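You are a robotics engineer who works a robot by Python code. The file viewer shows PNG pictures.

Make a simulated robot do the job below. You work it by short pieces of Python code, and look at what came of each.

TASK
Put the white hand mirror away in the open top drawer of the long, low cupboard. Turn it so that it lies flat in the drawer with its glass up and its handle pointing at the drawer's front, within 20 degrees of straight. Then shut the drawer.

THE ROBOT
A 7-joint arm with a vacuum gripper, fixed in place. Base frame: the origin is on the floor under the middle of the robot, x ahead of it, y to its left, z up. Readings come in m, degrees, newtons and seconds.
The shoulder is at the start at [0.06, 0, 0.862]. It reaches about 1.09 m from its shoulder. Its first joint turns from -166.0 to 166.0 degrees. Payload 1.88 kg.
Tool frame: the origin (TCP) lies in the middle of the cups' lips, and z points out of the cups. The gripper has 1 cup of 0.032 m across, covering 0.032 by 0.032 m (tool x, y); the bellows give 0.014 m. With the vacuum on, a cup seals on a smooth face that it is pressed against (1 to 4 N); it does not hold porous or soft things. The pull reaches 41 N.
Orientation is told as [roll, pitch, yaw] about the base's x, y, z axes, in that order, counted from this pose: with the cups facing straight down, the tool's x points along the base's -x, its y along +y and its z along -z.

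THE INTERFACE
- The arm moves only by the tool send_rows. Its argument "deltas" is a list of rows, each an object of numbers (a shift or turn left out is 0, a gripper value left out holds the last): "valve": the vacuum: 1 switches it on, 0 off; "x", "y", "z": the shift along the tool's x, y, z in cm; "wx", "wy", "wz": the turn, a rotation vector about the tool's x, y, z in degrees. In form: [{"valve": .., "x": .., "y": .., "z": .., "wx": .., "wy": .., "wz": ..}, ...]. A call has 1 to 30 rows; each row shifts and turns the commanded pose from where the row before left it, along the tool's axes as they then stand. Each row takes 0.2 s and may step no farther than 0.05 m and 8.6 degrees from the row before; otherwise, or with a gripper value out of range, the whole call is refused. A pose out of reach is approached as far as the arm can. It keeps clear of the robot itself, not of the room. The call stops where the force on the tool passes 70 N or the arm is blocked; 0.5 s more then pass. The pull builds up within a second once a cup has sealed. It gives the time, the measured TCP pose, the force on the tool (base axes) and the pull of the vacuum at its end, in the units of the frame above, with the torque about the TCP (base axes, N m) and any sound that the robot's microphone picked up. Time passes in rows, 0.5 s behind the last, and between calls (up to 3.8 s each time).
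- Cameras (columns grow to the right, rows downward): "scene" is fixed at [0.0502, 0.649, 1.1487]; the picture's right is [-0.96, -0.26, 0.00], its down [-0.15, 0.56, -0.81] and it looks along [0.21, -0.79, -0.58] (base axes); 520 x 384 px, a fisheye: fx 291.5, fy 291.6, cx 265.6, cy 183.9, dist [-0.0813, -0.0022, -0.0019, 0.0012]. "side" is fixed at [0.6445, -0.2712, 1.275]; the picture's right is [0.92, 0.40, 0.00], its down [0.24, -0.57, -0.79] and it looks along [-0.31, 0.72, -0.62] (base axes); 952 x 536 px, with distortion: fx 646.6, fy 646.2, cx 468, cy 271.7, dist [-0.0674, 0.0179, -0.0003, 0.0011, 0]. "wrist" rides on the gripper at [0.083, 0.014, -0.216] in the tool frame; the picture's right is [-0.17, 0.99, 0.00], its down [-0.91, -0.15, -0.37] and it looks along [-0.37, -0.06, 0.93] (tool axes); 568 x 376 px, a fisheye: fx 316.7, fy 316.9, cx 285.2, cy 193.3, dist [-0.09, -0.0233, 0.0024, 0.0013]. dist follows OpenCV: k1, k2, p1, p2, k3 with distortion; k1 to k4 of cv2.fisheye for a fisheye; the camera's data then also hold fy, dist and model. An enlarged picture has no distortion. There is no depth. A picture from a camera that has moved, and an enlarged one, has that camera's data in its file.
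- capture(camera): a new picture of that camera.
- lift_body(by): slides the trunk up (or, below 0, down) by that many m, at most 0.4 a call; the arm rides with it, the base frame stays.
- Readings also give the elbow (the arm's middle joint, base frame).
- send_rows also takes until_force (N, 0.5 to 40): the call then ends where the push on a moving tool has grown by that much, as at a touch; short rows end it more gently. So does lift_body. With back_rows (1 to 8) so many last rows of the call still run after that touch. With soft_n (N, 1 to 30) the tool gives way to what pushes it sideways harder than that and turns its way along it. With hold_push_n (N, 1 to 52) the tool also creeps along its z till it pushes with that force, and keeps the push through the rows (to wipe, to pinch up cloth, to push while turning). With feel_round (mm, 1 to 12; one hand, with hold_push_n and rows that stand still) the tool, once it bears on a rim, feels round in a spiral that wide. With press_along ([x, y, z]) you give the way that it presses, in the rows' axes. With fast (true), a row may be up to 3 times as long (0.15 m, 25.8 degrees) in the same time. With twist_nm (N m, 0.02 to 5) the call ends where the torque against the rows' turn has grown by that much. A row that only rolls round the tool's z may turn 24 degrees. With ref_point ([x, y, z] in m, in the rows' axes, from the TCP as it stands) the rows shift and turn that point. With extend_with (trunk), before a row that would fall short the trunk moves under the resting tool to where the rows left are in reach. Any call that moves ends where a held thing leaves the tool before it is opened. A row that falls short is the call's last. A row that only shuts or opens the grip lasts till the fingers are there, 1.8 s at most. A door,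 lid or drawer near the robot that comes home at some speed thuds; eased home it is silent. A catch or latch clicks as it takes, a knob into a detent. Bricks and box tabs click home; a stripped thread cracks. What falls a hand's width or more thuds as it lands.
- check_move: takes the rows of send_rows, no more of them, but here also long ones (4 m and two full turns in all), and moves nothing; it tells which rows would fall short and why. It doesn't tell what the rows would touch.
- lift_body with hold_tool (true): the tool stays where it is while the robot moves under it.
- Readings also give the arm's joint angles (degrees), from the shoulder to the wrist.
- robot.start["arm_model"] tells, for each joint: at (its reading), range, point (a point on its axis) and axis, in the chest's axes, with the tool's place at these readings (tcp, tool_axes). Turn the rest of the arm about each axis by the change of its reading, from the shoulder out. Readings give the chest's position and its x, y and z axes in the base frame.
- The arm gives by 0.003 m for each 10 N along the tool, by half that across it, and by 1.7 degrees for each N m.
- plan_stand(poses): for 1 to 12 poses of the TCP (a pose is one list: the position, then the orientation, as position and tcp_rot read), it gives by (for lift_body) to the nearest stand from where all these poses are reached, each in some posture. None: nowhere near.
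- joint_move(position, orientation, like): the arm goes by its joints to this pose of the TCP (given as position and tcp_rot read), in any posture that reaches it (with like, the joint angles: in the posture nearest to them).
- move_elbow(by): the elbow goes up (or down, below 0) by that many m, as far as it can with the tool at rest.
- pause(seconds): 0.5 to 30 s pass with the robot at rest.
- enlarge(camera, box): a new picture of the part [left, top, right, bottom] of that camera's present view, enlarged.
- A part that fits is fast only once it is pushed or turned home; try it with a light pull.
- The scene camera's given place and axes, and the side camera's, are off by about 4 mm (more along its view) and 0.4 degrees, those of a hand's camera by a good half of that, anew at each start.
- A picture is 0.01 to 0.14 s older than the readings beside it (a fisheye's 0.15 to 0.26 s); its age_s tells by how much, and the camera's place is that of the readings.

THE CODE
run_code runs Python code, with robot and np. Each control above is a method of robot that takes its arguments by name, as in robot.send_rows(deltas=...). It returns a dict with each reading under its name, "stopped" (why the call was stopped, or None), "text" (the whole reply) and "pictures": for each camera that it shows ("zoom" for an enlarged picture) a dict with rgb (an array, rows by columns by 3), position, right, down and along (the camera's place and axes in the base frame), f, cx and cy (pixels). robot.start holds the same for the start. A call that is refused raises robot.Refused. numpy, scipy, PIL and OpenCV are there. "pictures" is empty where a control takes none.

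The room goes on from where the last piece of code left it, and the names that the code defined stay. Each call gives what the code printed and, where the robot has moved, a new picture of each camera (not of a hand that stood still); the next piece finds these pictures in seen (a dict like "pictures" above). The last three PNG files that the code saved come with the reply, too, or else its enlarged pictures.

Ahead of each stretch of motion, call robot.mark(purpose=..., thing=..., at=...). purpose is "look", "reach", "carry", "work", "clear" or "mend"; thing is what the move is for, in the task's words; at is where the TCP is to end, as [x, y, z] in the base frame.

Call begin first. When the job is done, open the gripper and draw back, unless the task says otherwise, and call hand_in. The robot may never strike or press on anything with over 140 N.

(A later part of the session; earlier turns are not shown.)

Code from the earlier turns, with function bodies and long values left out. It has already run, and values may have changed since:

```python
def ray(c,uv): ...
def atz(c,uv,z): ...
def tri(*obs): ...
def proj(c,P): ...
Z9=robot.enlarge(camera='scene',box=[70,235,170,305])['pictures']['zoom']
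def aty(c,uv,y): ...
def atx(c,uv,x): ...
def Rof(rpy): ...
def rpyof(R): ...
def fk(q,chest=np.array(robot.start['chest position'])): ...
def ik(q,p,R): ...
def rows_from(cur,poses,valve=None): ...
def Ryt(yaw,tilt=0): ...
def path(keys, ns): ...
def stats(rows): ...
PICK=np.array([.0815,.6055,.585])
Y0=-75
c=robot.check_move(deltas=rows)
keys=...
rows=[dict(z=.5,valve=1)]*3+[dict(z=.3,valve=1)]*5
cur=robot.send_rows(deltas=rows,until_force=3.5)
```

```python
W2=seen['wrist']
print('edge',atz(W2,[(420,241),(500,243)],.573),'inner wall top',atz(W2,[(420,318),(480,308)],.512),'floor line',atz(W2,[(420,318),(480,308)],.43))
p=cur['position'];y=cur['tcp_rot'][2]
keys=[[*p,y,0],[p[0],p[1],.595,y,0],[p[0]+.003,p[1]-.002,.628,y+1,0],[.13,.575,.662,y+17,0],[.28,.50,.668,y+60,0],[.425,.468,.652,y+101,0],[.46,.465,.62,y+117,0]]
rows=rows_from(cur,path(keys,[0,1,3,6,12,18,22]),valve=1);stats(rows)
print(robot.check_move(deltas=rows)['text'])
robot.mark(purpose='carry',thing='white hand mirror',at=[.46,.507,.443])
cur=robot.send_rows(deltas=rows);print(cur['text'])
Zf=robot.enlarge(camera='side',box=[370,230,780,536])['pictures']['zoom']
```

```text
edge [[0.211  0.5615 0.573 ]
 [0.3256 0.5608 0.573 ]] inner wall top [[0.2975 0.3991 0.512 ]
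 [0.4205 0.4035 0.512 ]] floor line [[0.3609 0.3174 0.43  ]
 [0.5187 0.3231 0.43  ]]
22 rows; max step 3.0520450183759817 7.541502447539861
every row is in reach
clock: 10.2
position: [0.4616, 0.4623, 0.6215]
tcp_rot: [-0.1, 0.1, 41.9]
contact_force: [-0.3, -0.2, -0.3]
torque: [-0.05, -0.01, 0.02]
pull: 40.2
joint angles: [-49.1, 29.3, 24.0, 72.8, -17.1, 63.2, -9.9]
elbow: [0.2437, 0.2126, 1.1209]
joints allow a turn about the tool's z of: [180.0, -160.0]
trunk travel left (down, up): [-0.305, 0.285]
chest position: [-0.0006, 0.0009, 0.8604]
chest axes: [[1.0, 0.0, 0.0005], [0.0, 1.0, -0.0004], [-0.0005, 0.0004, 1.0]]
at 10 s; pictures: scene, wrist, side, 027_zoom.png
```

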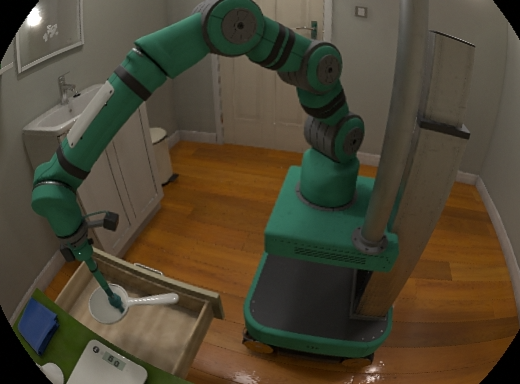

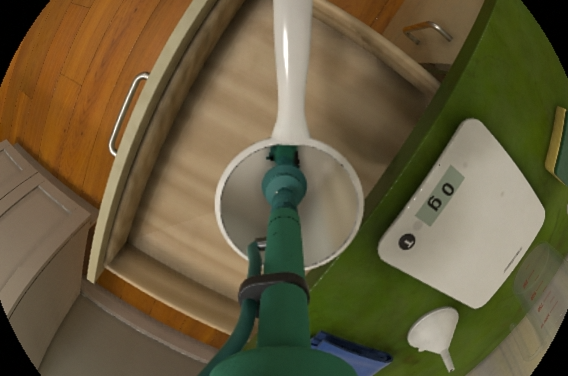

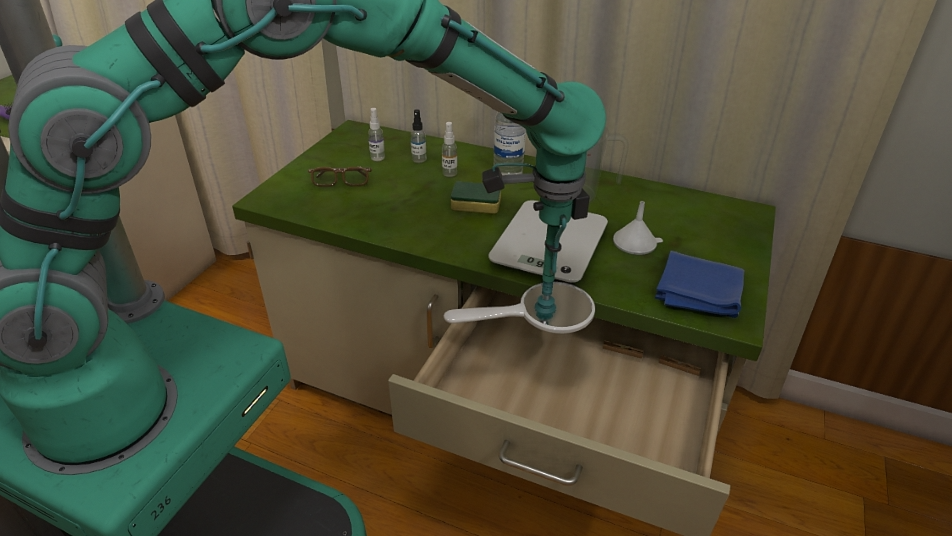

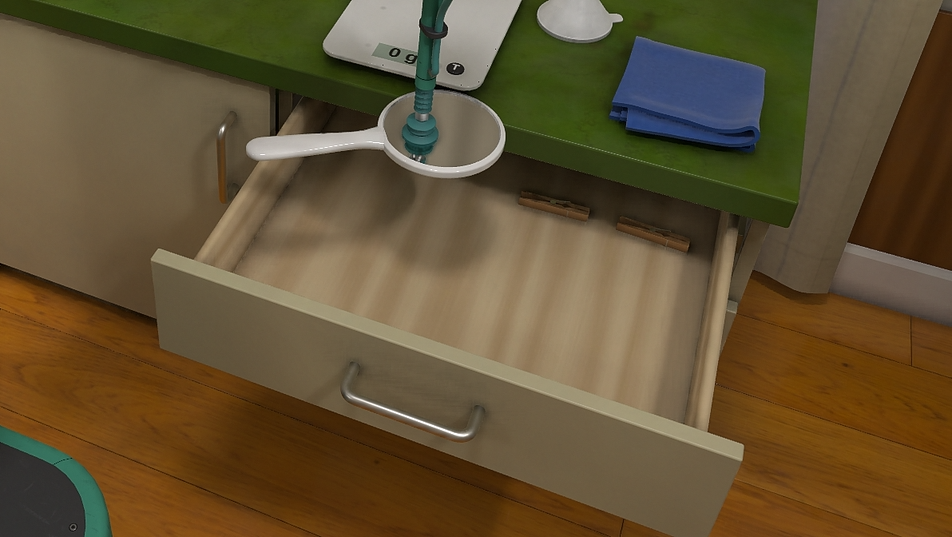

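```python
W3=seen['wrist'];SC=seen['scene']
print('tip',tri((Zf,(247,150)),(SC,(178,298))))
print('edge',atz(W3,[(450,110),(385,200)],.573),'front floor line',atz(W3,[(177,112),(131,240)],.43),'front top',atz(W3,[(140,90),(88,280)],.535))
print('inner floor corner R',tri((W3,(130,242)),(Z9,(209,243))))
def outline(P,yaw):
    a=np.radians(yaw+169.5);u=np.array([np.cos(a),np.sin(a),0]);t=np.linspace(0,2*np.pi,40);c=np.stack([np.cos(t),np.sin(t),0*t],1)
    return np.vstack([P-.021*u+.059*c,P+.143*u+.014*c])
p=cur['position'];y=cur['tcp_rot'][2]
keys=[[*p,y,0],[.46,.463,.578,44,0],[.456,.468,.53,51,0],[.452,.488,.498,67,0],[.45,.507,.474,88,0],[.45,.51,.458,100.5,0]]
poses=path(keys,[0,3,6,9,12,15])
for P,Q in poses:
    o=outline(P,rpyof(Q)[2]);print(P,'x',o[:,0].min().round(3),o[:,0].max().round(3),'y',o[:,1].min().round(3),o[:,1].max().round(3))
rows=rows_from(cur,poses,valve=1);stats(rows)
print(robot.check_move(deltas=rows)['text'])
```

```text
tip (array([0.3197, 0.3896, 0.6125]), [0.0006, 0.0006])
edge [[0.3242 0.5597 0.573 ]
 [0.4341 0.5571 0.573 ]] front floor line [[0.5062 0.3176 0.43  ]
 [0.7382 0.3313 0.43  ]] front top [[0.4752 0.2926 0.535 ]
 [0.7756 0.3034 0.535 ]]
inner floor corner R (array([0.722 , 0.3345, 0.4496]), [0.0034, 0.0034])
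[0.4613 0.4624 0.6075] x 0.326 0.538 y 0.373 0.532
[0.4607 0.4626 0.593 ] x 0.326 0.537 y 0.372 0.533
[0.46  0.463 0.578] x 0.327 0.537 y 0.37 0.534
[0.4589 0.4639 0.5616] x 0.328 0.535 y 0.368 0.535
[0.4575 0.4656 0.5448] x 0.33 0.533 y 0.365 0.537
[0.456 0.468 0.53 ] x 0.333 0.531 y 0.361 0.541
[0.4546 0.4729 0.518 ] x 0.339 0.528 y 0.358 0.547
[0.4531 0.4805 0.5075] x 0.348 0.526 y 0.356 0.556
[0.452 0.488 0.498] x 0.359 0.523 y 0.355 0.564
[0.4511 0.4954 0.4891] x 0.373 0.519 y 0.353 0.573
[0.4503 0.5027 0.481 ] x 0.39 0.516 y 0.353 0.582
[0.45  0.507 0.474] x 0.396 0.514 y 0.353 0.586
[0.45   0.5085 0.4679] x 0.394 0.512 y 0.353 0.588
[0.45   0.5096 0.4625] x 0.392 0.51 y 0.353 0.59
[0.45  0.51  0.458] x 0.391 0.509 y 0.353 0.59
15 rows; max step 1.7036440624560452 7.604903410873558
every row is in reach
at 10 s; pictures: scene, wrist, side
```

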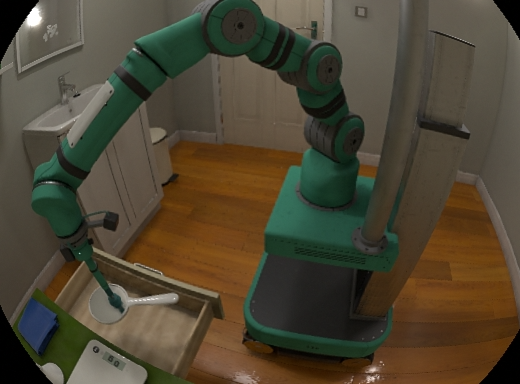

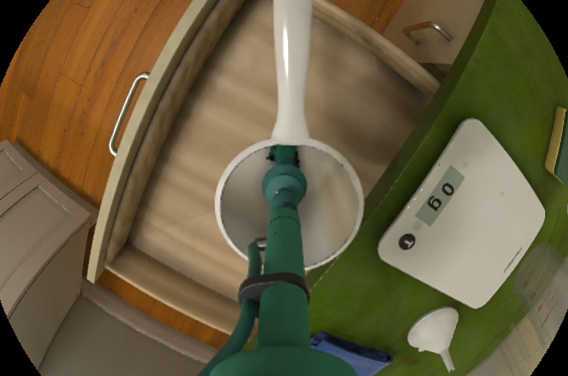

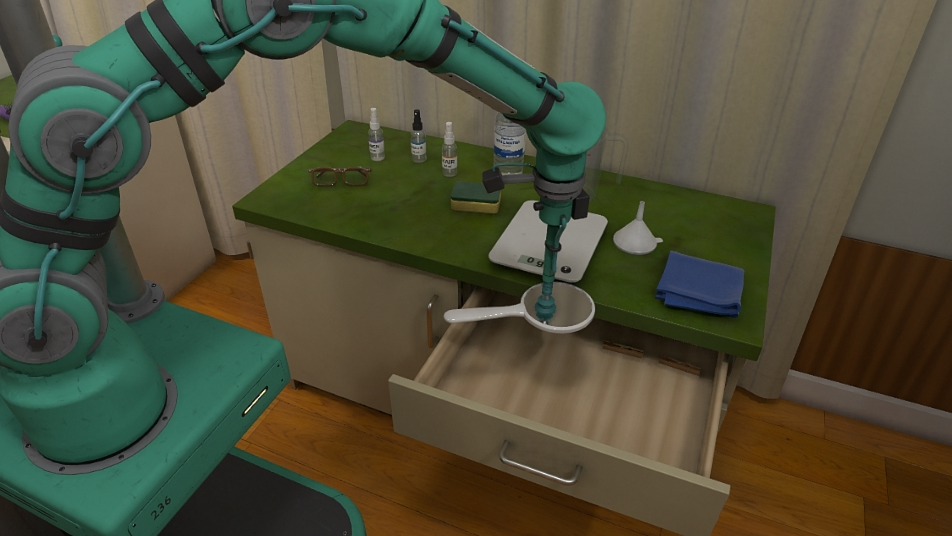

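```python
keys=[[*p,y,0],[.461,.463,.578,44,0],[.458,.468,.53,51,0],[.454,.488,.5,67,0],[.451,.506,.481,88,0],[.45,.508,.468,100.5,0]]
rows=rows_from(cur,path(keys,[0,3,6,9,12,15]),valve=1);stats(rows)
cur=robot.send_rows(deltas=rows);print(cur['text'])
Zg=robot.enlarge(camera='side',box=[440,240,680,440])['pictures']['zoom']
Zh=robot.enlarge(camera='scene',box=[75,238,228,350])['pictures']['zoom']
```

```text
15 rows; max step 1.7119019055980367 7.604903410873558
clock: 13.6
position: [0.4461, 0.5078, 0.4678]
tcp_rot: [-0.1, 0.0, 101.0]
contact_force: [0.9, 0.7, -1.1]
torque: [-0.02, -0.01, 0.02]
pull: 40.1
joint angles: [-52.8, 46.5, 25.2, 64.5, -13.3, 50.9, -61.6]
elbow: [0.2674, 0.2729, 1.0254]
joints allow a turn about the tool's z of: [230.0, -110.0]
trunk travel left (down, up): [-0.305, 0.285]
chest position: [-0.0006, 0.0009, 0.8604]
chest axes: [[1.0, 0.0, 0.0005], [0.0, 1.0, -0.0005], [-0.0005, 0.0005, 1.0]]
at 14 s; pictures: scene, wrist, side, 032_zoom.png, 033_zoom.png
```

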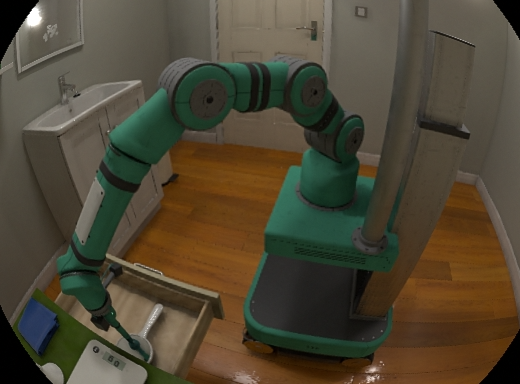

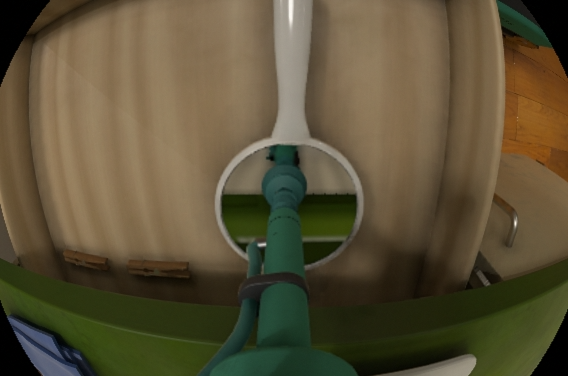

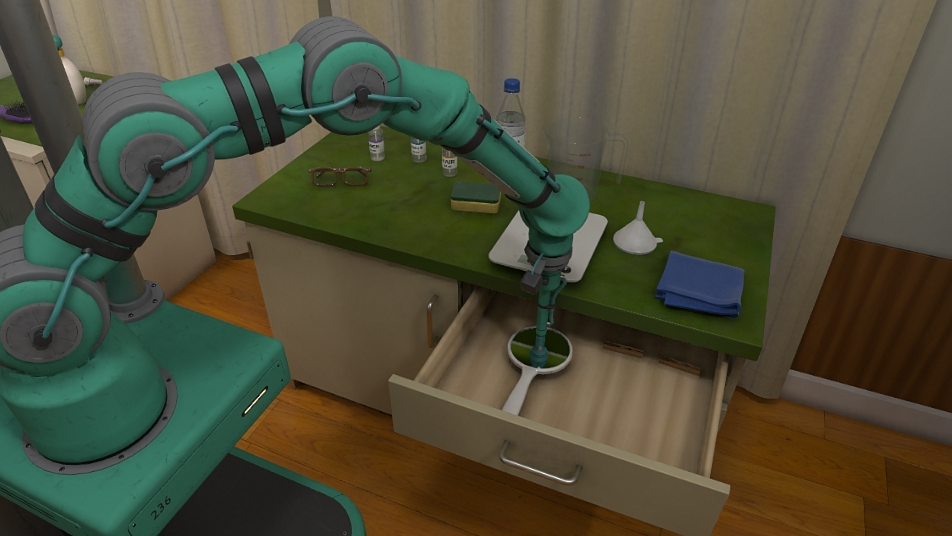

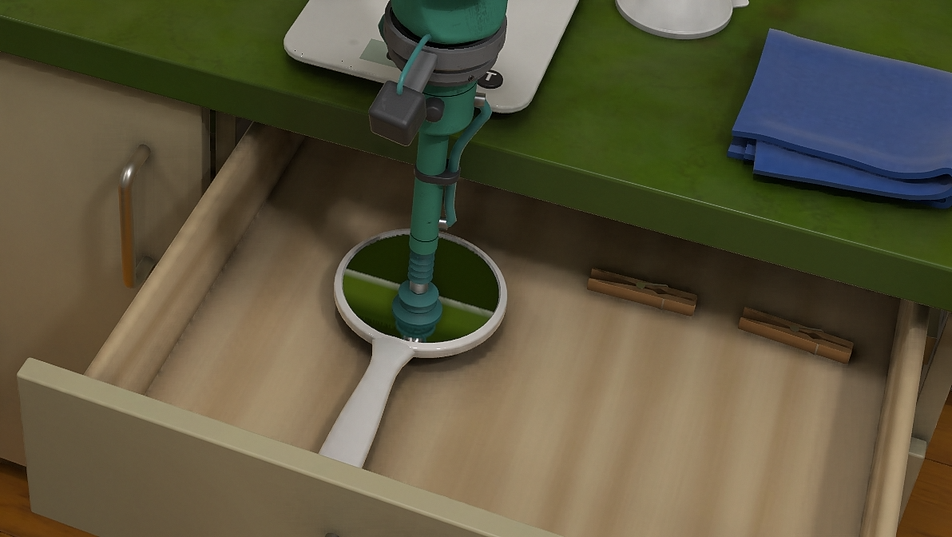

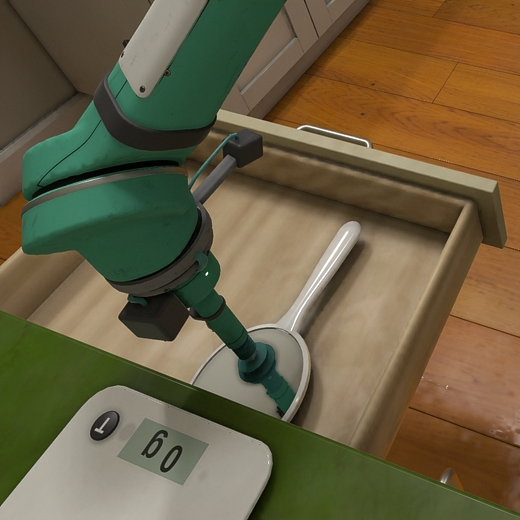

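```python
W4=seen['wrist']
print('peg',tri((W4,(188,263)),(Zg,(587,288))),tri((W4,(129,261)),(Zg,(693,315))))
a=atz(Zg,[(421,290),(342,460)],.465);print(a,np.degrees(np.arctan2(*(a[1]-a[0])[1::-1])))
rows=[dict(z=.5,valve=1)]*3+[dict(z=.3,valve=1)]*8
cur=robot.send_rows(deltas=rows,until_force=3);print(cur['text'])
Zg=robot.enlarge(camera='side',box=[440,240,680,440])['pictures']['zoom']
Zh=robot.enlarge(camera='scene',box=[75,238,228,350])['pictures']['zoom']
```

```text
peg (array([0.5358, 0.5955, 0.4429]), [0.0003, 0.0003]) (array([0.6074, 0.6037, 0.4384]), [0.0, 0.0])
[[0.438  0.5272 0.465 ]
 [0.4399 0.3717 0.465 ]] -89.28700553814734
clock: 15.3
position: [0.4475, 0.5088, 0.4511]
tcp_rot: [-0.1, -0.1, 100.8]
contact_force: [-0.1, -0.6, -1.1]
torque: [0.01, 0.0, -0.01]
pull: 40.9
joint angles: [-52.7, 48.4, 25.5, 63.3, -13.0, 49.8, -61.3]
elbow: [0.2694, 0.2767, 1.0107]
joints allow a turn about the tool's z of: [230.0, -110.0]
trunk travel left (down, up): [-0.305, 0.285]
chest position: [-0.0006, 0.0009, 0.8603]
chest axes: [[1.0, 0.0, 0.0005], [0.0, 1.0, -0.0005], [-0.0005, 0.0005, 1.0]]
stopped in row 6: the force on the tool changed by as much as was asked; the commanded pose now lies on the row's line, as far along as the tool got
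at 15 s; pictures: scene, wrist, side, 036_zoom.png, 037_zoom.png
```

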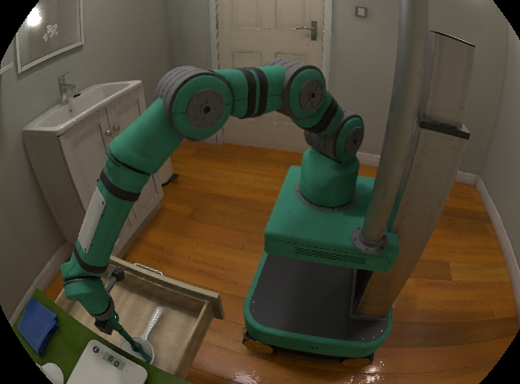

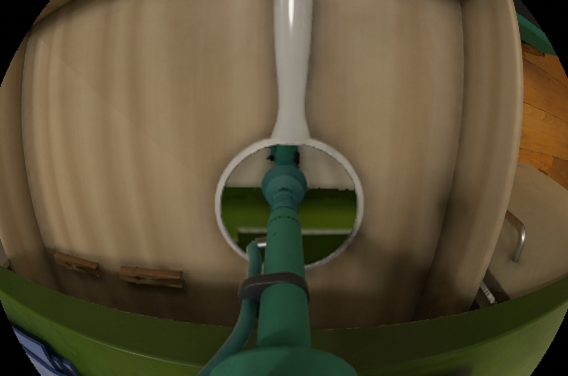

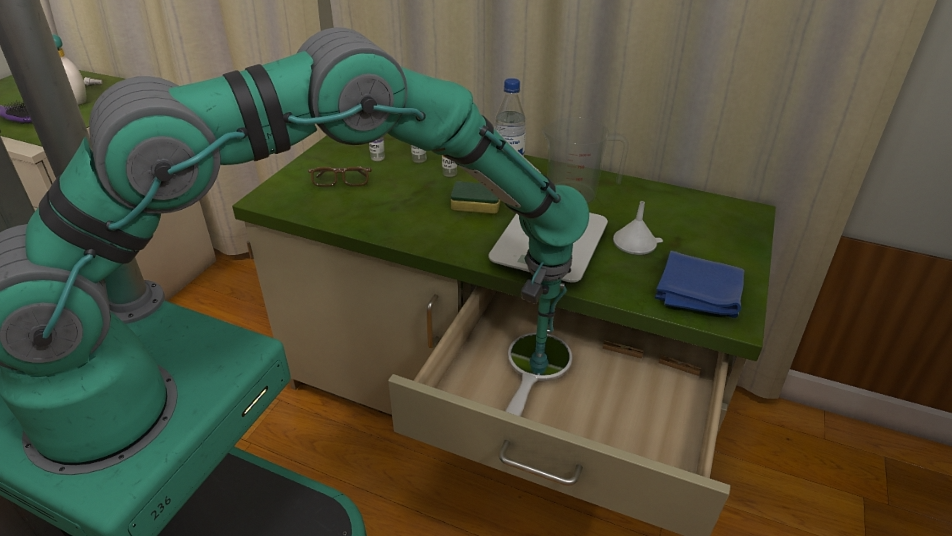

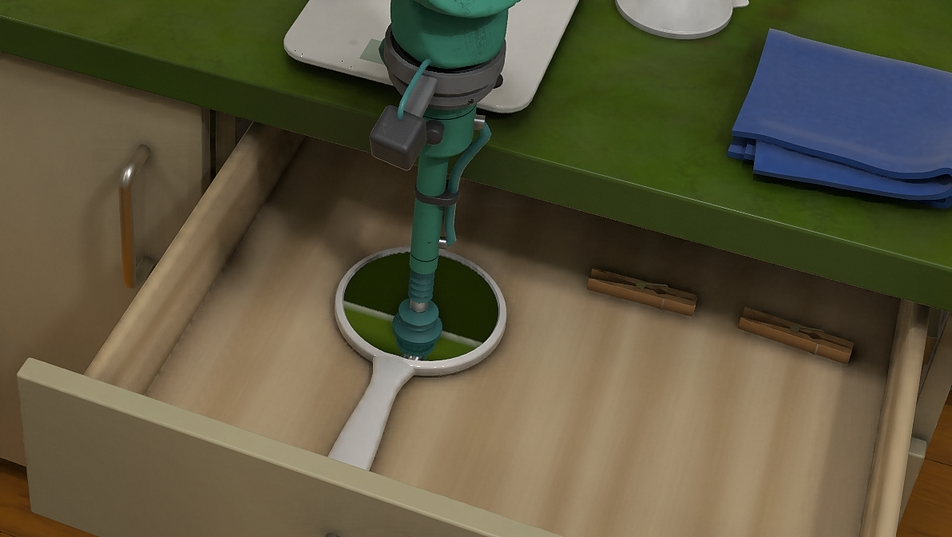

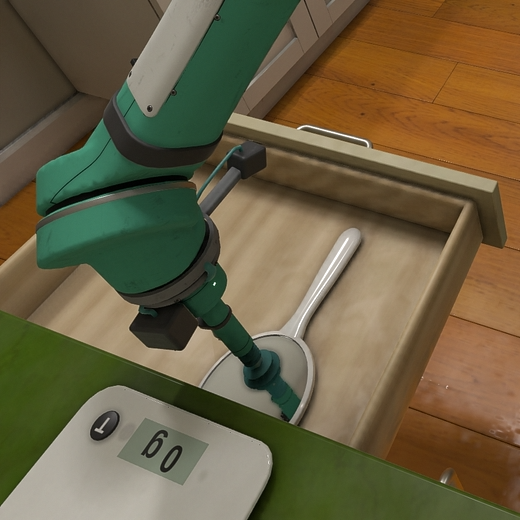

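```python
p=cur['position'];y=cur['tcp_rot'][2]
for X,YE,T in ((.42,10,88),(.61,10,88)):
    f=lambda s:p[0]+(X-p[0])*s
    keys=[[*p,y,0],[p[0],p[1],p[2]+.012,y,0],[p[0],.497,.515,y-3,3],[f(.15),.44,.578,y-.25*(y-YE),.25*T],[f(.55),.335,.595,y-.58*(y-YE),.58*T],[f(.9),.258,.558,y-.85*(y-YE),.85*T],[X,.255,.495,YE,T],[X,.28,.48,YE,T]]
    poses=path(keys,[0,1,3,7,12,16,19,21])
    push=[(np.array([X,yy,.48]),Ryt(YE,T)) for yy in (.33,.38,.43,.48,.53,.585)]
    q=cur['joint angles']
    for P,Q in poses+push:
        q=ik(q,P,Q);print(P.round(3),q.round(0),'cam',(P+Q@[.095,.014,-.216]).round(2))
    stats(rows_from(cur,poses))
    print(robot.check_move(deltas=rows_from(cur,poses+push))['text'])
```

```text
[0.448 0.509 0.463] [-53.  48.  25.  64. -14.  51. -62.] cam [0.45 0.41 0.68]
[0.448 0.505 0.488] [-52.  44.  25.  66. -13.  51. -62.] cam [0.45 0.41 0.7 ]
[0.448 0.497 0.515] [-51.  39.  26.  70. -10.  50. -62.] cam [0.45 0.39 0.73]
[0.447 0.487 0.535] [-49.  34.  28.  74.  -6.  46. -62.] cam [0.44 0.37 0.74]
[0.446 0.473 0.554] [-47.  27.  31.  79.   2.  41. -63.] cam [0.43 0.34 0.75]
[0.445 0.457 0.569] [-44.  21.  34.  84.  14.  36. -68.] cam [0.42 0.31 0.75]
[0.443 0.44  0.578] [-40.  15.  39.  88.  28.  33. -77.] cam [0.41 0.28 0.74]
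[0.442 0.421 0.583] [-36.   9.  45.  89.  42.  33. -88.] cam [0.4  0.25 0.74]
[0.44  0.401 0.588] [-32.   3.  52.  90.  54.  37. -99.] cam [0.39 0.21 0.72]
[0.437 0.378 0.592] [ -26.   -1.   58.   91.   62.   42. -108.] cam [0.38 0.18 0.71]
[0.435 0.356 0.594] [ -20.   -3.   62.   92.   66.   49. -115.] cam [0.37 0.15 0.7 ]
[0.432 0.335 0.595] [ -15.   -2.   65.   92.   68.   57. -120.] cam [0.36 0.13 0.68]
[0.43  0.312 0.592] [  -9.    0.   67.   91.   66.   66. -124.] cam [0.35 0.1  0.66]
[0.427 0.287 0.583] [  -2.    5.   69.   89.   63.   75. -128.] cam [0.34 0.07 0.64]
[0.425 0.267 0.571] [   3.   12.   70.   85.   58.   84. -130.] cam [0.33 0.05 0.62]
[0.423 0.258 0.558] [   6.   19.   71.   80.   55.   91. -131.] cam [0.33 0.04 0.59]
[0.421 0.256 0.538] [   7.   28.   71.   74.   52.   98. -131.] cam [0.33 0.04 0.56]
[0.42  0.255 0.513] [   8.   38.   71.   67.   49.  104. -131.] cam [0.32 0.04 0.52]
[0.42  0.255 0.495] [   8.   44.   70.   62.   48.  107. -131.] cam [0.32 0.04 0.5 ]
[0.42  0.263 0.485] [   7.   46.   70.   61.   49.  107. -131.] cam [0.32 0.05 0.49]
[0.42 0.28 0.48] [   4.   47.   70.   60.   52.  107. -131.] cam [0.32 0.06 0.48]
[0.42 0.33 0.48] [  -4.   47.   70.   60.   60.  106. -131.] cam [0.32 0.11 0.48]
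[0.42 0.38 0.48] [ -12.   48.   69.   60.   68.  106. -130.] cam [0.32 0.16 0.48]
[0.42 0.43 0.48] [ -19.   49.   68.   59.   76.  104. -128.] cam [0.32 0.21 0.48]
[0.42 0.48 0.48] [ -26.   50.   65.   57.   84.  102. -125.] cam [0.32 0.26 0.48]
[0.42 0.53 0.48] [ -32.   53.   62.   55.   91.  100. -122.] cam [0.32 0.31 0.48]
[0.42  0.585 0.48 ] [ -38.   56.   58.   52.   98.   96. -118.] cam [0.32 0.37 0.48]
21 rows; max step 2.817437050834428 8.951847248018764
every row is in reach
[0.448 0.509 0.463] [-53.  48.  25.  64. -14.  51. -62.] cam [0.45 0.41 0.68]
[0.448 0.505 0.488] [-52.  44.  25.  66. -13.  51. -62.] cam [0.45 0.41 0.7 ]
[0.448 0.497 0.515] [-51.  39.  26.  70. -10.  50. -62.] cam [0.45 0.39 0.73]
[0.45  0.487 0.535] [-49.  34.  28.  74.  -6.  46. -62.] cam [0.44 0.37 0.74]
[0.456 0.473 0.554] [-46.  28.  30.  78.   2.  42. -64.] cam [0.44 0.34 0.75]
[0.463 0.457 0.569] [-42.  23.  33.  82.  13.  38. -69.] cam [0.44 0.31 0.75]
[0.472 0.44  0.578] [-38.  19.  37.  84.  26.  36. -78.] cam [0.44 0.28 0.74]
[0.482 0.421 0.583] [-34.  15.  41.  85.  38.  36. -88.] cam [0.44 0.25 0.74]
[0.494 0.401 0.588] [-28.  13.  45.  85.  48.  40. -97.] cam [0.44 0.21 0.72]
[0.508 0.378 0.592] [ -22.   12.   48.   84.   55.   46. -105.] cam [0.45 0.18 0.71]
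[0.523 0.356 0.594] [ -17.   13.   50.   83.   58.   53. -110.] cam [0.46 0.15 0.7 ]
[0.537 0.335 0.595] [ -12.   16.   51.   81.   59.   61. -114.] cam [0.46 0.13 0.68]
[0.552 0.312 0.592] [  -6.   21.   51.   78.   58.   69. -115.] cam [0.47 0.1  0.66]
[0.568 0.287 0.583] [  -2.   28.   50.   74.   56.   78. -116.] cam [0.48 0.07 0.64]
[0.583 0.267 0.571] [   2.   35.   49.   68.   53.   86. -116.] cam [0.49 0.05 0.62]
[0.594 0.258 0.558] [   4.   43.   48.   63.   52.   93. -115.] cam [0.5  0.04 0.59]
[0.601 0.256 0.538] [   5.   52.   46.   58.   51.  100. -114.] cam [0.51 0.04 0.56]
[0.607 0.255 0.513] [   5.   61.   43.   51.   50.  107. -112.] cam [0.51 0.04 0.52]
[0.61  0.255 0.495] [   5.   67.   41.   47.   49.  110. -111.] cam [0.51 0.04 0.5 ]
[0.61  0.263 0.485] [   4.   69.   41.   46.   50.  109. -111.] cam [0.51 0.05 0.49]
[0.61 0.28 0.48] [   3.   70.   40.   45.   52.  108. -110.] cam [0.51 0.06 0.48]
[0.61 0.33 0.48] [  -3.   70.   40.   45.   58.  105. -109.] cam [0.51 0.11 0.48]
[0.61 0.38 0.48] [  -8.   71.   40.   45.   64.  102. -107.] cam [0.51 0.16 0.48]
[0.61 0.43 0.48] [ -13.   72.   38.   44.   70.   99. -105.] cam [0.51 0.21 0.48]
[0.61 0.48 0.48] [ -18.   74.   36.   42.   76.   96. -102.] cam [0.51 0.26 0.48]
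[0.61 0.53 0.48] [-22.  77.  33.  39.  81.  92. -98.] cam [0.51 0.31 0.48]
[0.61  0.585 0.48 ] [-27.  82.  28.  35.  86.  87. -94.] cam [0.51 0.37 0.48]
21 rows; max step 3.078273089636066 8.951847248018764
every row is in reach
at 15 s; pictures: scene, wrist, side
```

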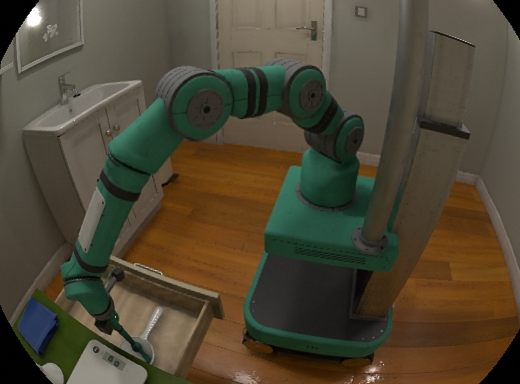

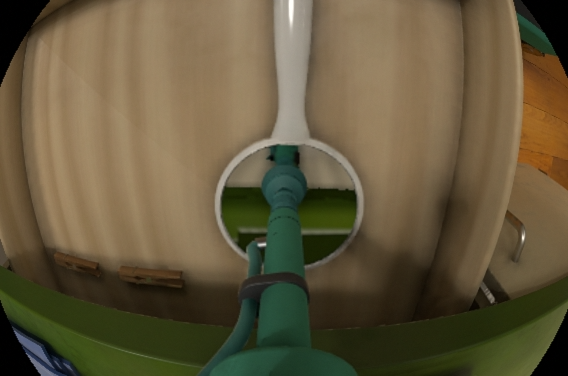

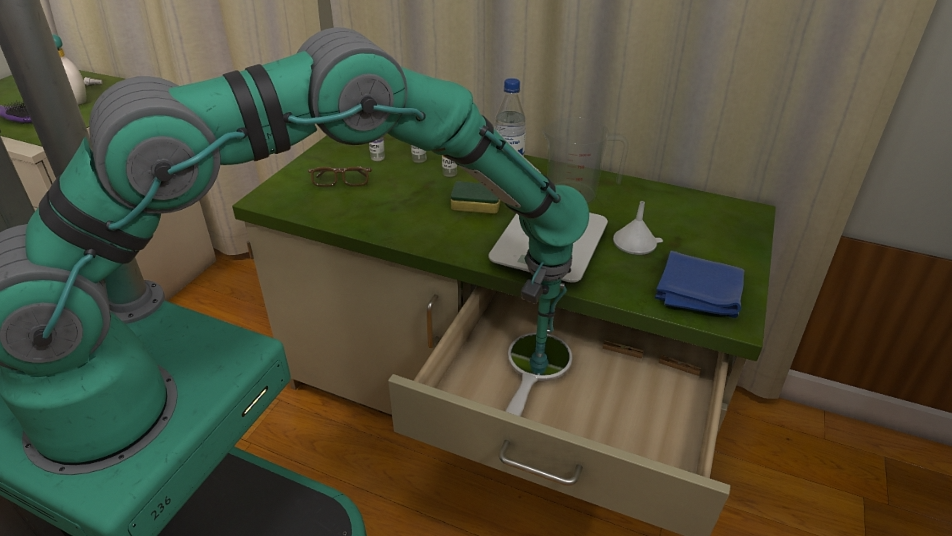

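```python
robot.mark(purpose='clear',thing='white hand mirror',at=list(cur['position']))
cur=robot.send_rows(deltas=[dict(valve=0)]);print(cur['text'])
assert cur['pull']<3
p=cur['position'];y=cur['tcp_rot'][2]
X,YE,T=.42,15,90
f=lambda s:p[0]+(X-p[0])*s
keys=[[*p,y,0],[p[0],p[1],p[2]+.012,y,0],[p[0],.497,.515,y-3,3],[f(.15),.44,.578,y-.25*(y-YE),.25*T],[f(.55),.335,.595,y-.57*(y-YE),.57*T],[f(.9),.26,.558,y-.83*(y-YE),.83*T],[X,.256,.495,YE,T],[X,.283,.48,YE,T]]
rows=rows_from(cur,path(keys,[0,1,3,7,12,16,20,22]),valve=0);stats(rows)
robot.mark(purpose='reach',thing='top drawer',at=[X,.283,.48])
cur=robot.send_rows(deltas=rows);print(cur['text'])
Zg=robot.enlarge(camera='side',box=[370,260,780,536])['pictures']['zoom']
Zh=robot.enlarge(camera='scene',box=[75,238,228,370])['pictures']['zoom']
```

```text
clock: 16.4
position: [0.4479, 0.5079, 0.4504]
tcp_rot: [-0.1, 0.0, 100.8]
contact_force: [1.1, 0.0, 0.1]
mean force: [0.15, -0.09, -0.29]
torque: [-0.03, 0.02, -0.03]
pull: 0.0
joint angles: [-52.7, 48.3, 25.5, 63.4, -13.0, 49.7, -61.3]
elbow: [0.2694, 0.2767, 1.0107]
joints allow a turn about the tool's z of: [230.0, -110.0]
trunk travel left (down, up): [-0.305, 0.285]
chest position: [0.0007, 0.0008, 0.8611]
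chest axes: [[1.0, 0.0, -0.0005], [0.0, 1.0, -0.0014], [0.0005, 0.0014, 1.0]]
22 rows; max step 2.8373254749551045 8.612807961716355
clock: 21.3
position: [0.4208, 0.2852, 0.479]
tcp_rot: [90.1, -14.9, 0.0]
contact_force: [-0.4, 0.0, 0.4]
torque: [0.03, -0.04, -0.04]
pull: 0.1
joint angles: [3.3, 49.3, 69.4, 58.8, 51.2, 109.8, -137.8]
elbow: [0.3634, -0.0184, 0.8586]
joints allow a turn about the tool's z of: [320.0, -40.0]
trunk travel left (down, up): [-0.305, 0.285]
chest position: [0.0018, -0.0, 0.86]
chest axes: [[1.0, -0.0001, -0.0006], [0.0001, 1.0, -0.0004], [0.0006, 0.0004, 1.0]]
at 21 s; pictures: scene, wrist, side, 044_zoom.png, 045_zoom.png
```

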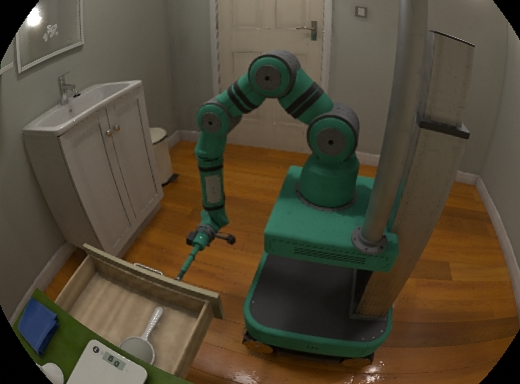

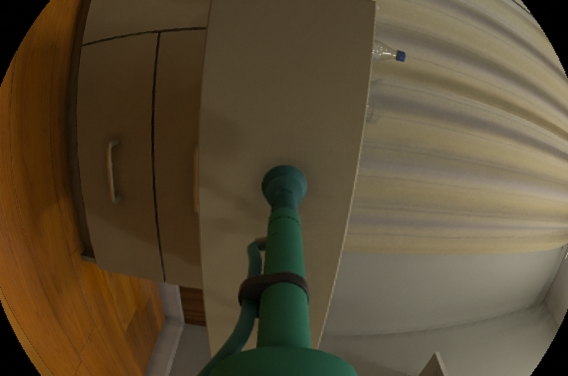

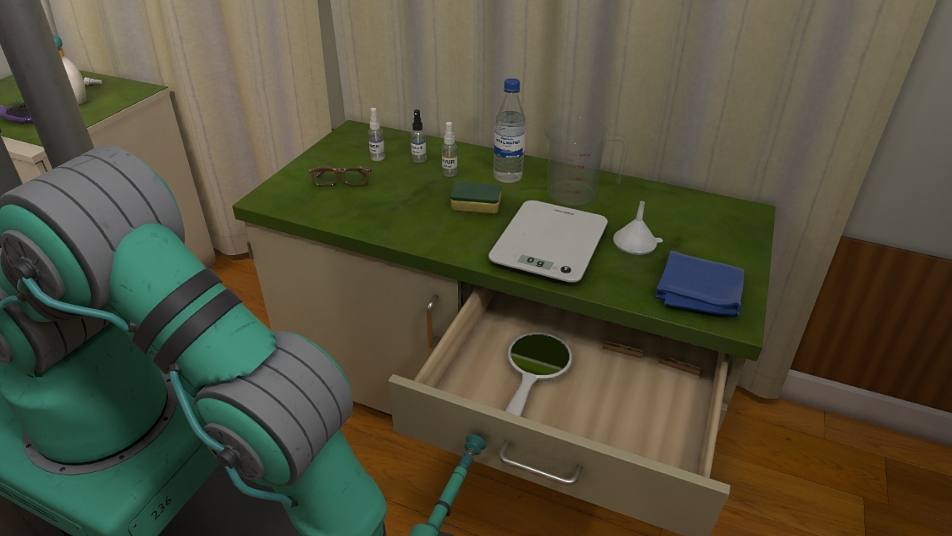

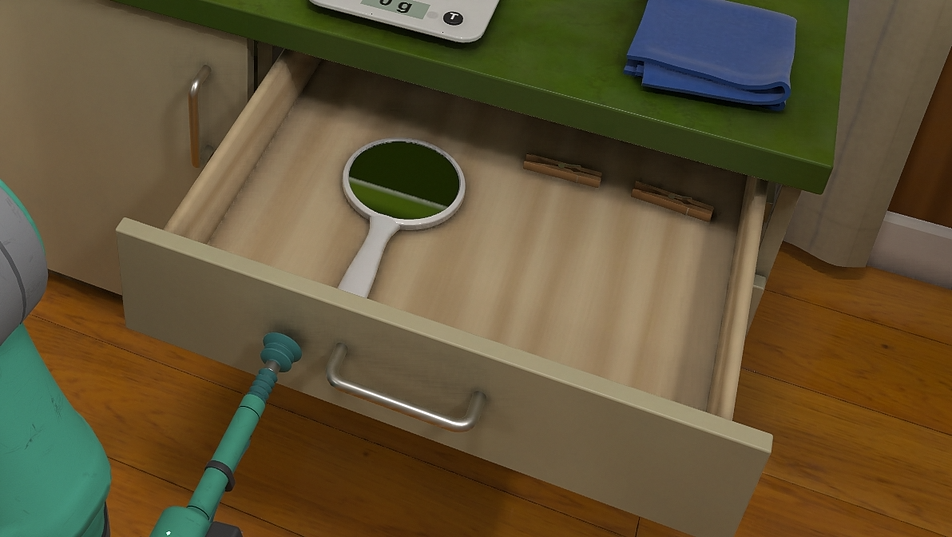

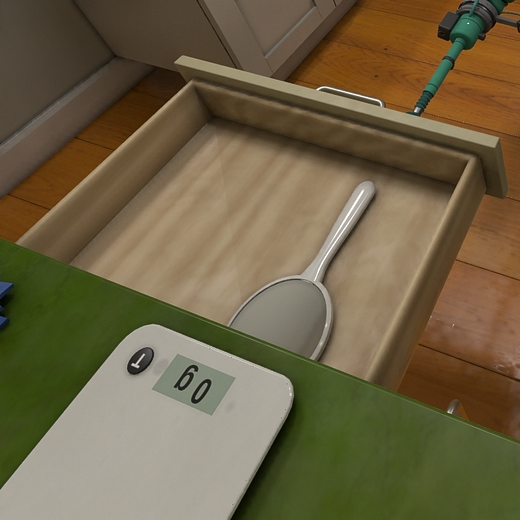

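```python
a=atz(Zg,[(404,181),(353,292)],.449);print('heading side',np.degrees(np.arctan2(*(a[1]-a[0])[1::-1])))
a=atz(Zh,[(313,275),(367,183)],.447);print('heading scene',np.degrees(np.arctan2(*(a[1]-a[0])[1::-1])))
steps=[.6,.5,.5,.5,.7,1.0,1.3]+[1.5]*12+[1.2,.9,.6,.5]
print(sum(steps))
robot.mark(purpose='work',thing='top drawer',at=[.42,.572,.48])
cur=robot.send_rows(deltas=[dict(z=s,valve=0) for s in steps]);print(cur['text'])
```

```text
heading side -89.2617041117937
heading scene -87.92863655357836
26.3
clock: 26.1
position: [0.4204, 0.5444, 0.4784]
tcp_rot: [89.9, -14.8, -0.1]
contact_force: [-2.2, -7.0, 1.3]
torque: [-0.05, 0.02, -0.08]
pull: 0.1
joint angles: [-33.4, 55.8, 60.7, 53.3, 91.6, 101.6, -127.7]
elbow: [0.3309, 0.1785, 0.8496]
joints allow a turn about the tool's z of: [310.0, -50.0]
trunk travel left (down, up): [-0.305, 0.285]
chest position: [0.0016, 0.0003, 0.86]
chest axes: [[1.0, 0.0, -0.0004], [0.0, 1.0, -0.0007], [0.0004, 0.0007, 1.0]]
at 26 s; pictures: scene, wrist, side
```

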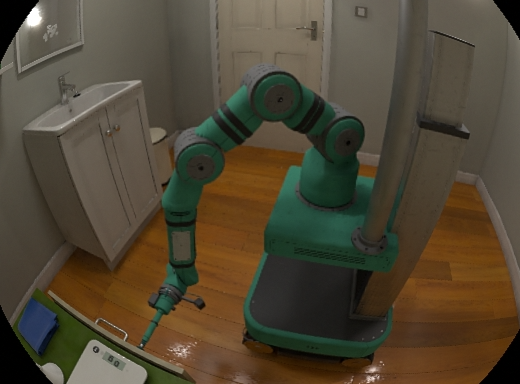

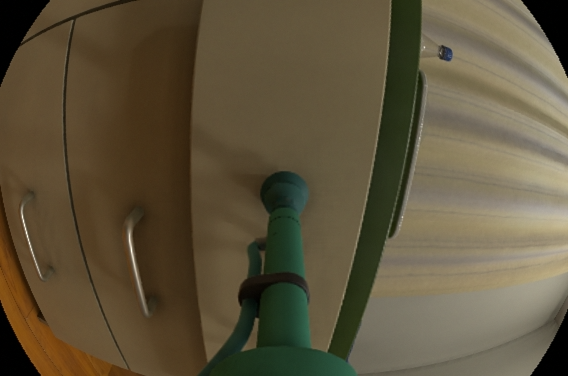

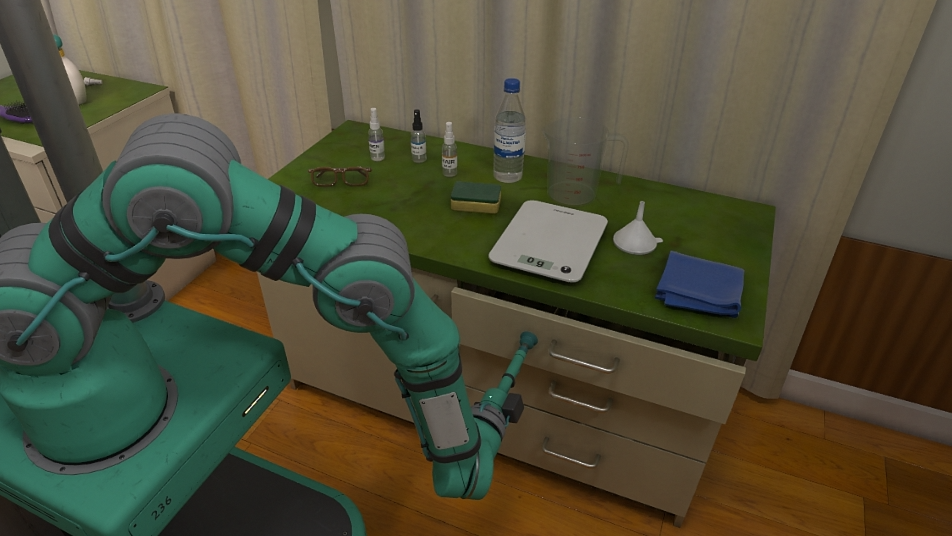

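```python
print(atz(seen['side'],[(452,292),(743,373)],.535))
cur=robot.send_rows(deltas=[dict(z=.5,valve=0)]*5+[dict(z=.3,valve=0)]*10,until_force=10);print(cur['text'])
Zi=robot.enlarge(camera='side',box=[420,260,780,480])['pictures']['zoom']
Zj=robot.enlarge(camera='side',box=[660,320,790,450])['pictures']['zoom']
```

```text
[[0.2655 0.5323 0.535 ]
 [0.7652 0.5322 0.535 ]]
clock: 29.0
position: [0.4211, 0.5803, 0.4793]
tcp_rot: [89.7, -14.6, -0.2]
contact_force: [0.9, -6.0, 0.0]
torque: [0.01, 0.01, 0.01]
pull: 0.1
joint angles: [-37.3, 57.7, 58.0, 51.8, 96.7, 98.6, -124.9]
elbow: [0.3221, 0.2004, 0.8471]
joints allow a turn about the tool's z of: [310.0, -50.0]
trunk travel left (down, up): [-0.305, 0.285]
chest position: [-0.0002, 0.0004, 0.862]
chest axes: [[1.0, 0.0001, -0.0006], [-0.0001, 1.0, -0.0009], [0.0006, 0.0009, 1.0]]
heard: thud
stopped in row 12: the force on the tool changed by as much as was asked; the commanded pose now lies on the row's line, as far along as the tool got
at 29 s; pictures: scene, wrist, side, 050_zoom.png, 051_zoom.png
```

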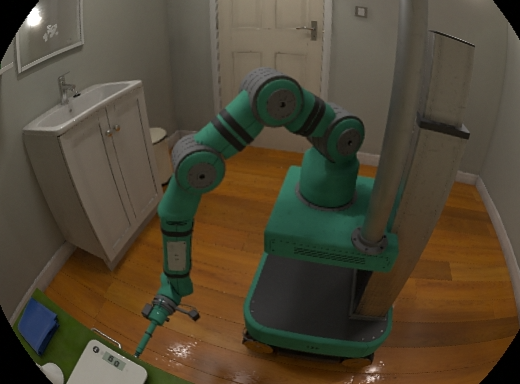

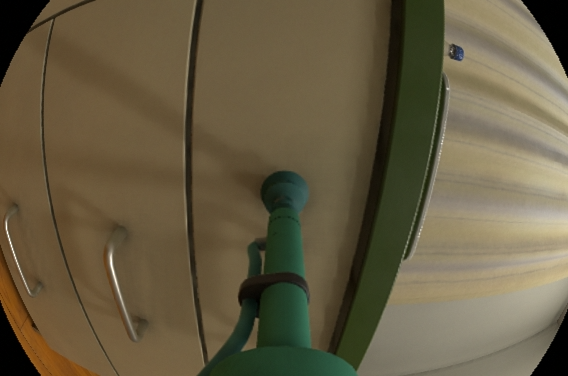

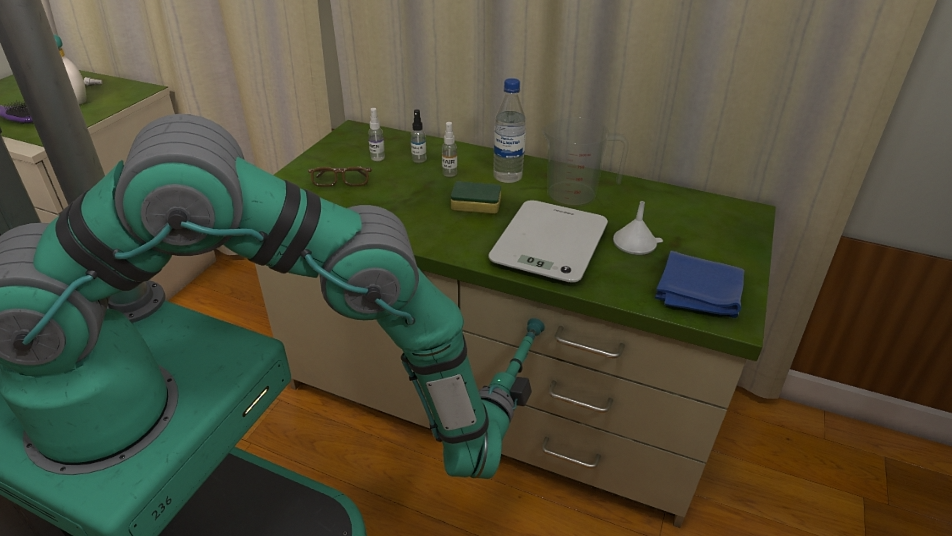

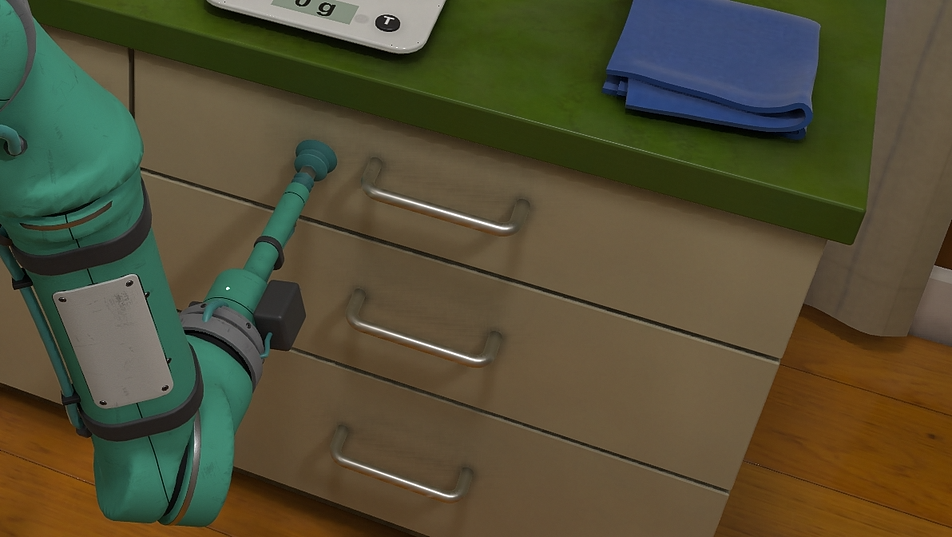

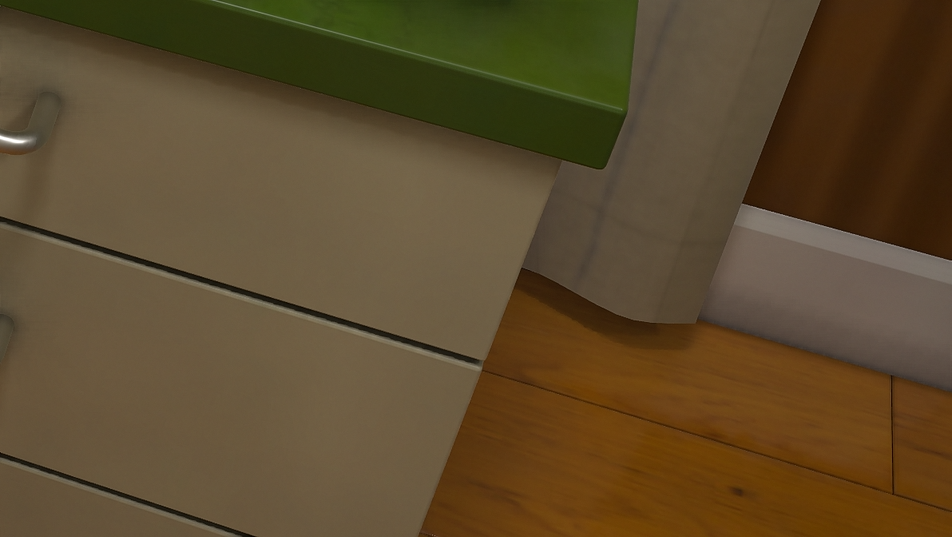

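```python
robot.mark(purpose='clear',thing='top drawer',at=[.421,.445,.48])
cur=robot.send_rows(deltas=[dict(z=-s,valve=0) for s in (1,2,3,3,2.5,1.5,.5)]);print(cur['text'])
Zi=robot.enlarge(camera='side',box=[420,260,780,480])['pictures']['zoom']
Zj=robot.enlarge(camera='side',box=[660,320,790,450])['pictures']['zoom']
```

```text
clock: 30.9
position: [0.4204, 0.4449, 0.48]
tcp_rot: [89.9, -14.9, -0.1]
contact_force: [-0.1, 1.0, -0.2]
torque: [-0.02, -0.02, -0.03]
pull: 0.0
joint angles: [-21.1, 51.0, 67.2, 56.6, 77.3, 106.8, -134.0]
elbow: [0.3515, 0.1113, 0.857]
joints allow a turn about the tool's z of: [320.0, -50.0]
trunk travel left (down, up): [-0.305, 0.285]
chest position: [-0.0002, 0.0002, 0.8621]
chest axes: [[1.0, 0.0, -0.0006], [0.0, 1.0, -0.0008], [0.0006, 0.0008, 1.0]]
at 31 s; pictures: scene, wrist, side, 054_zoom.png, 055_zoom.png
```

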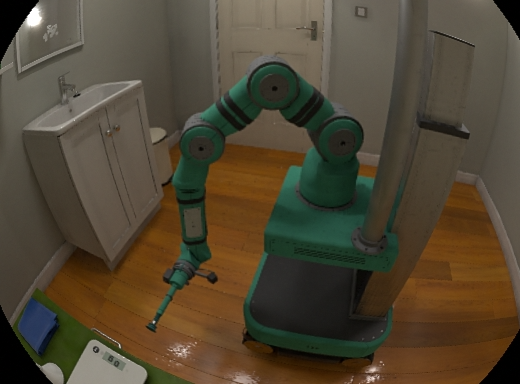

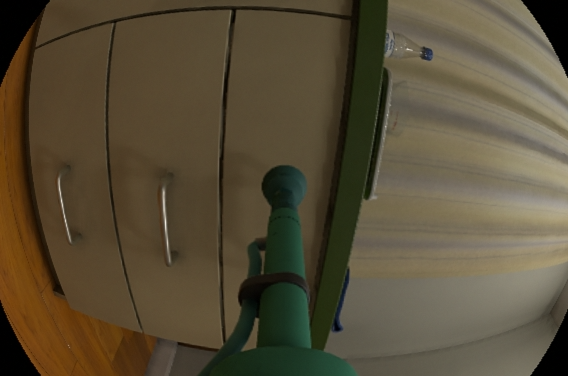

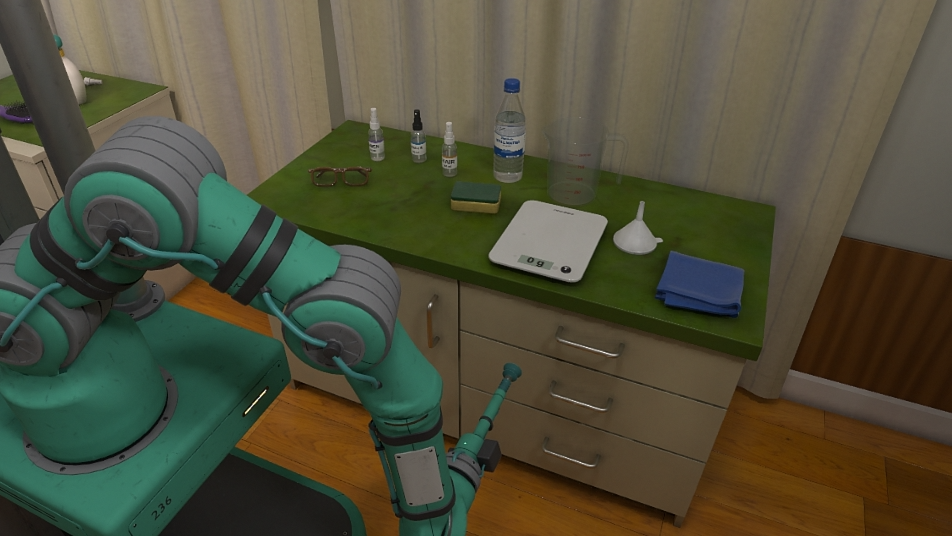

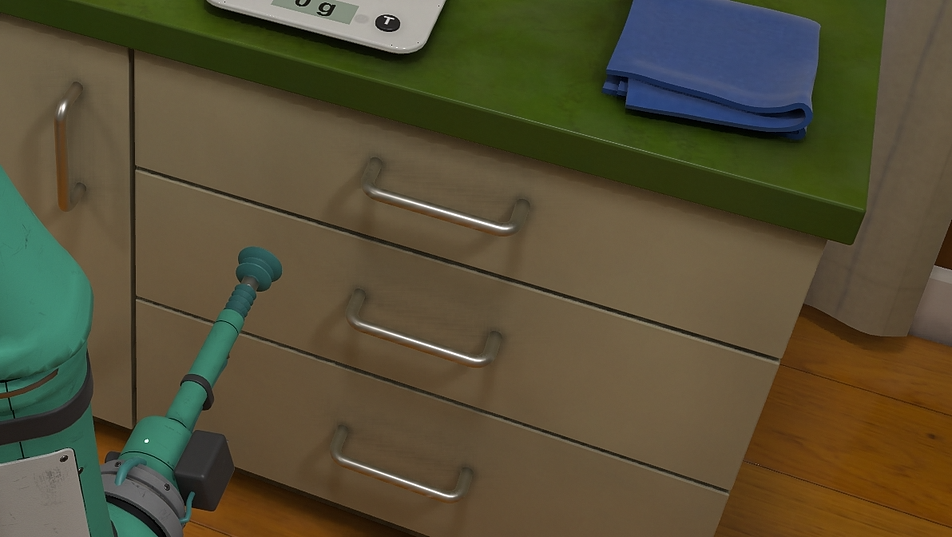

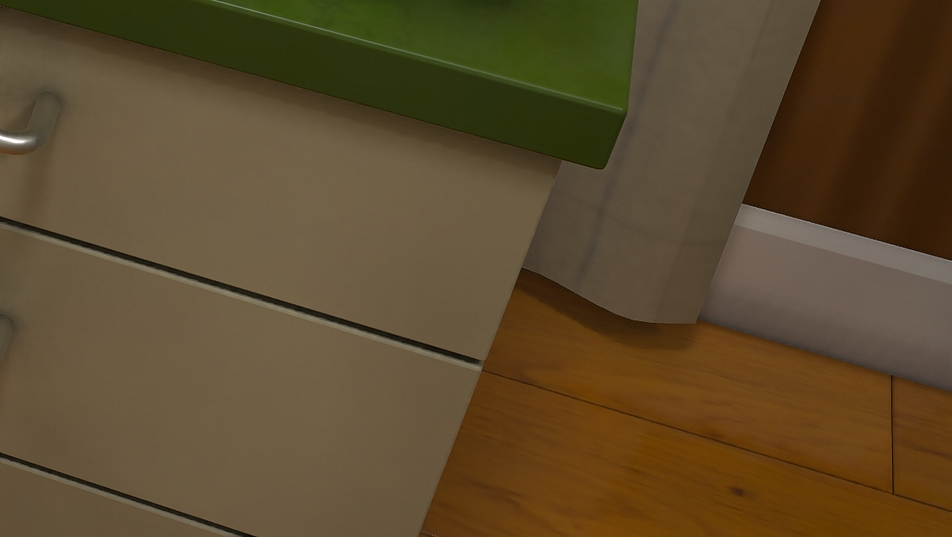

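Request:
hand_in()

```text
Handed in.
```

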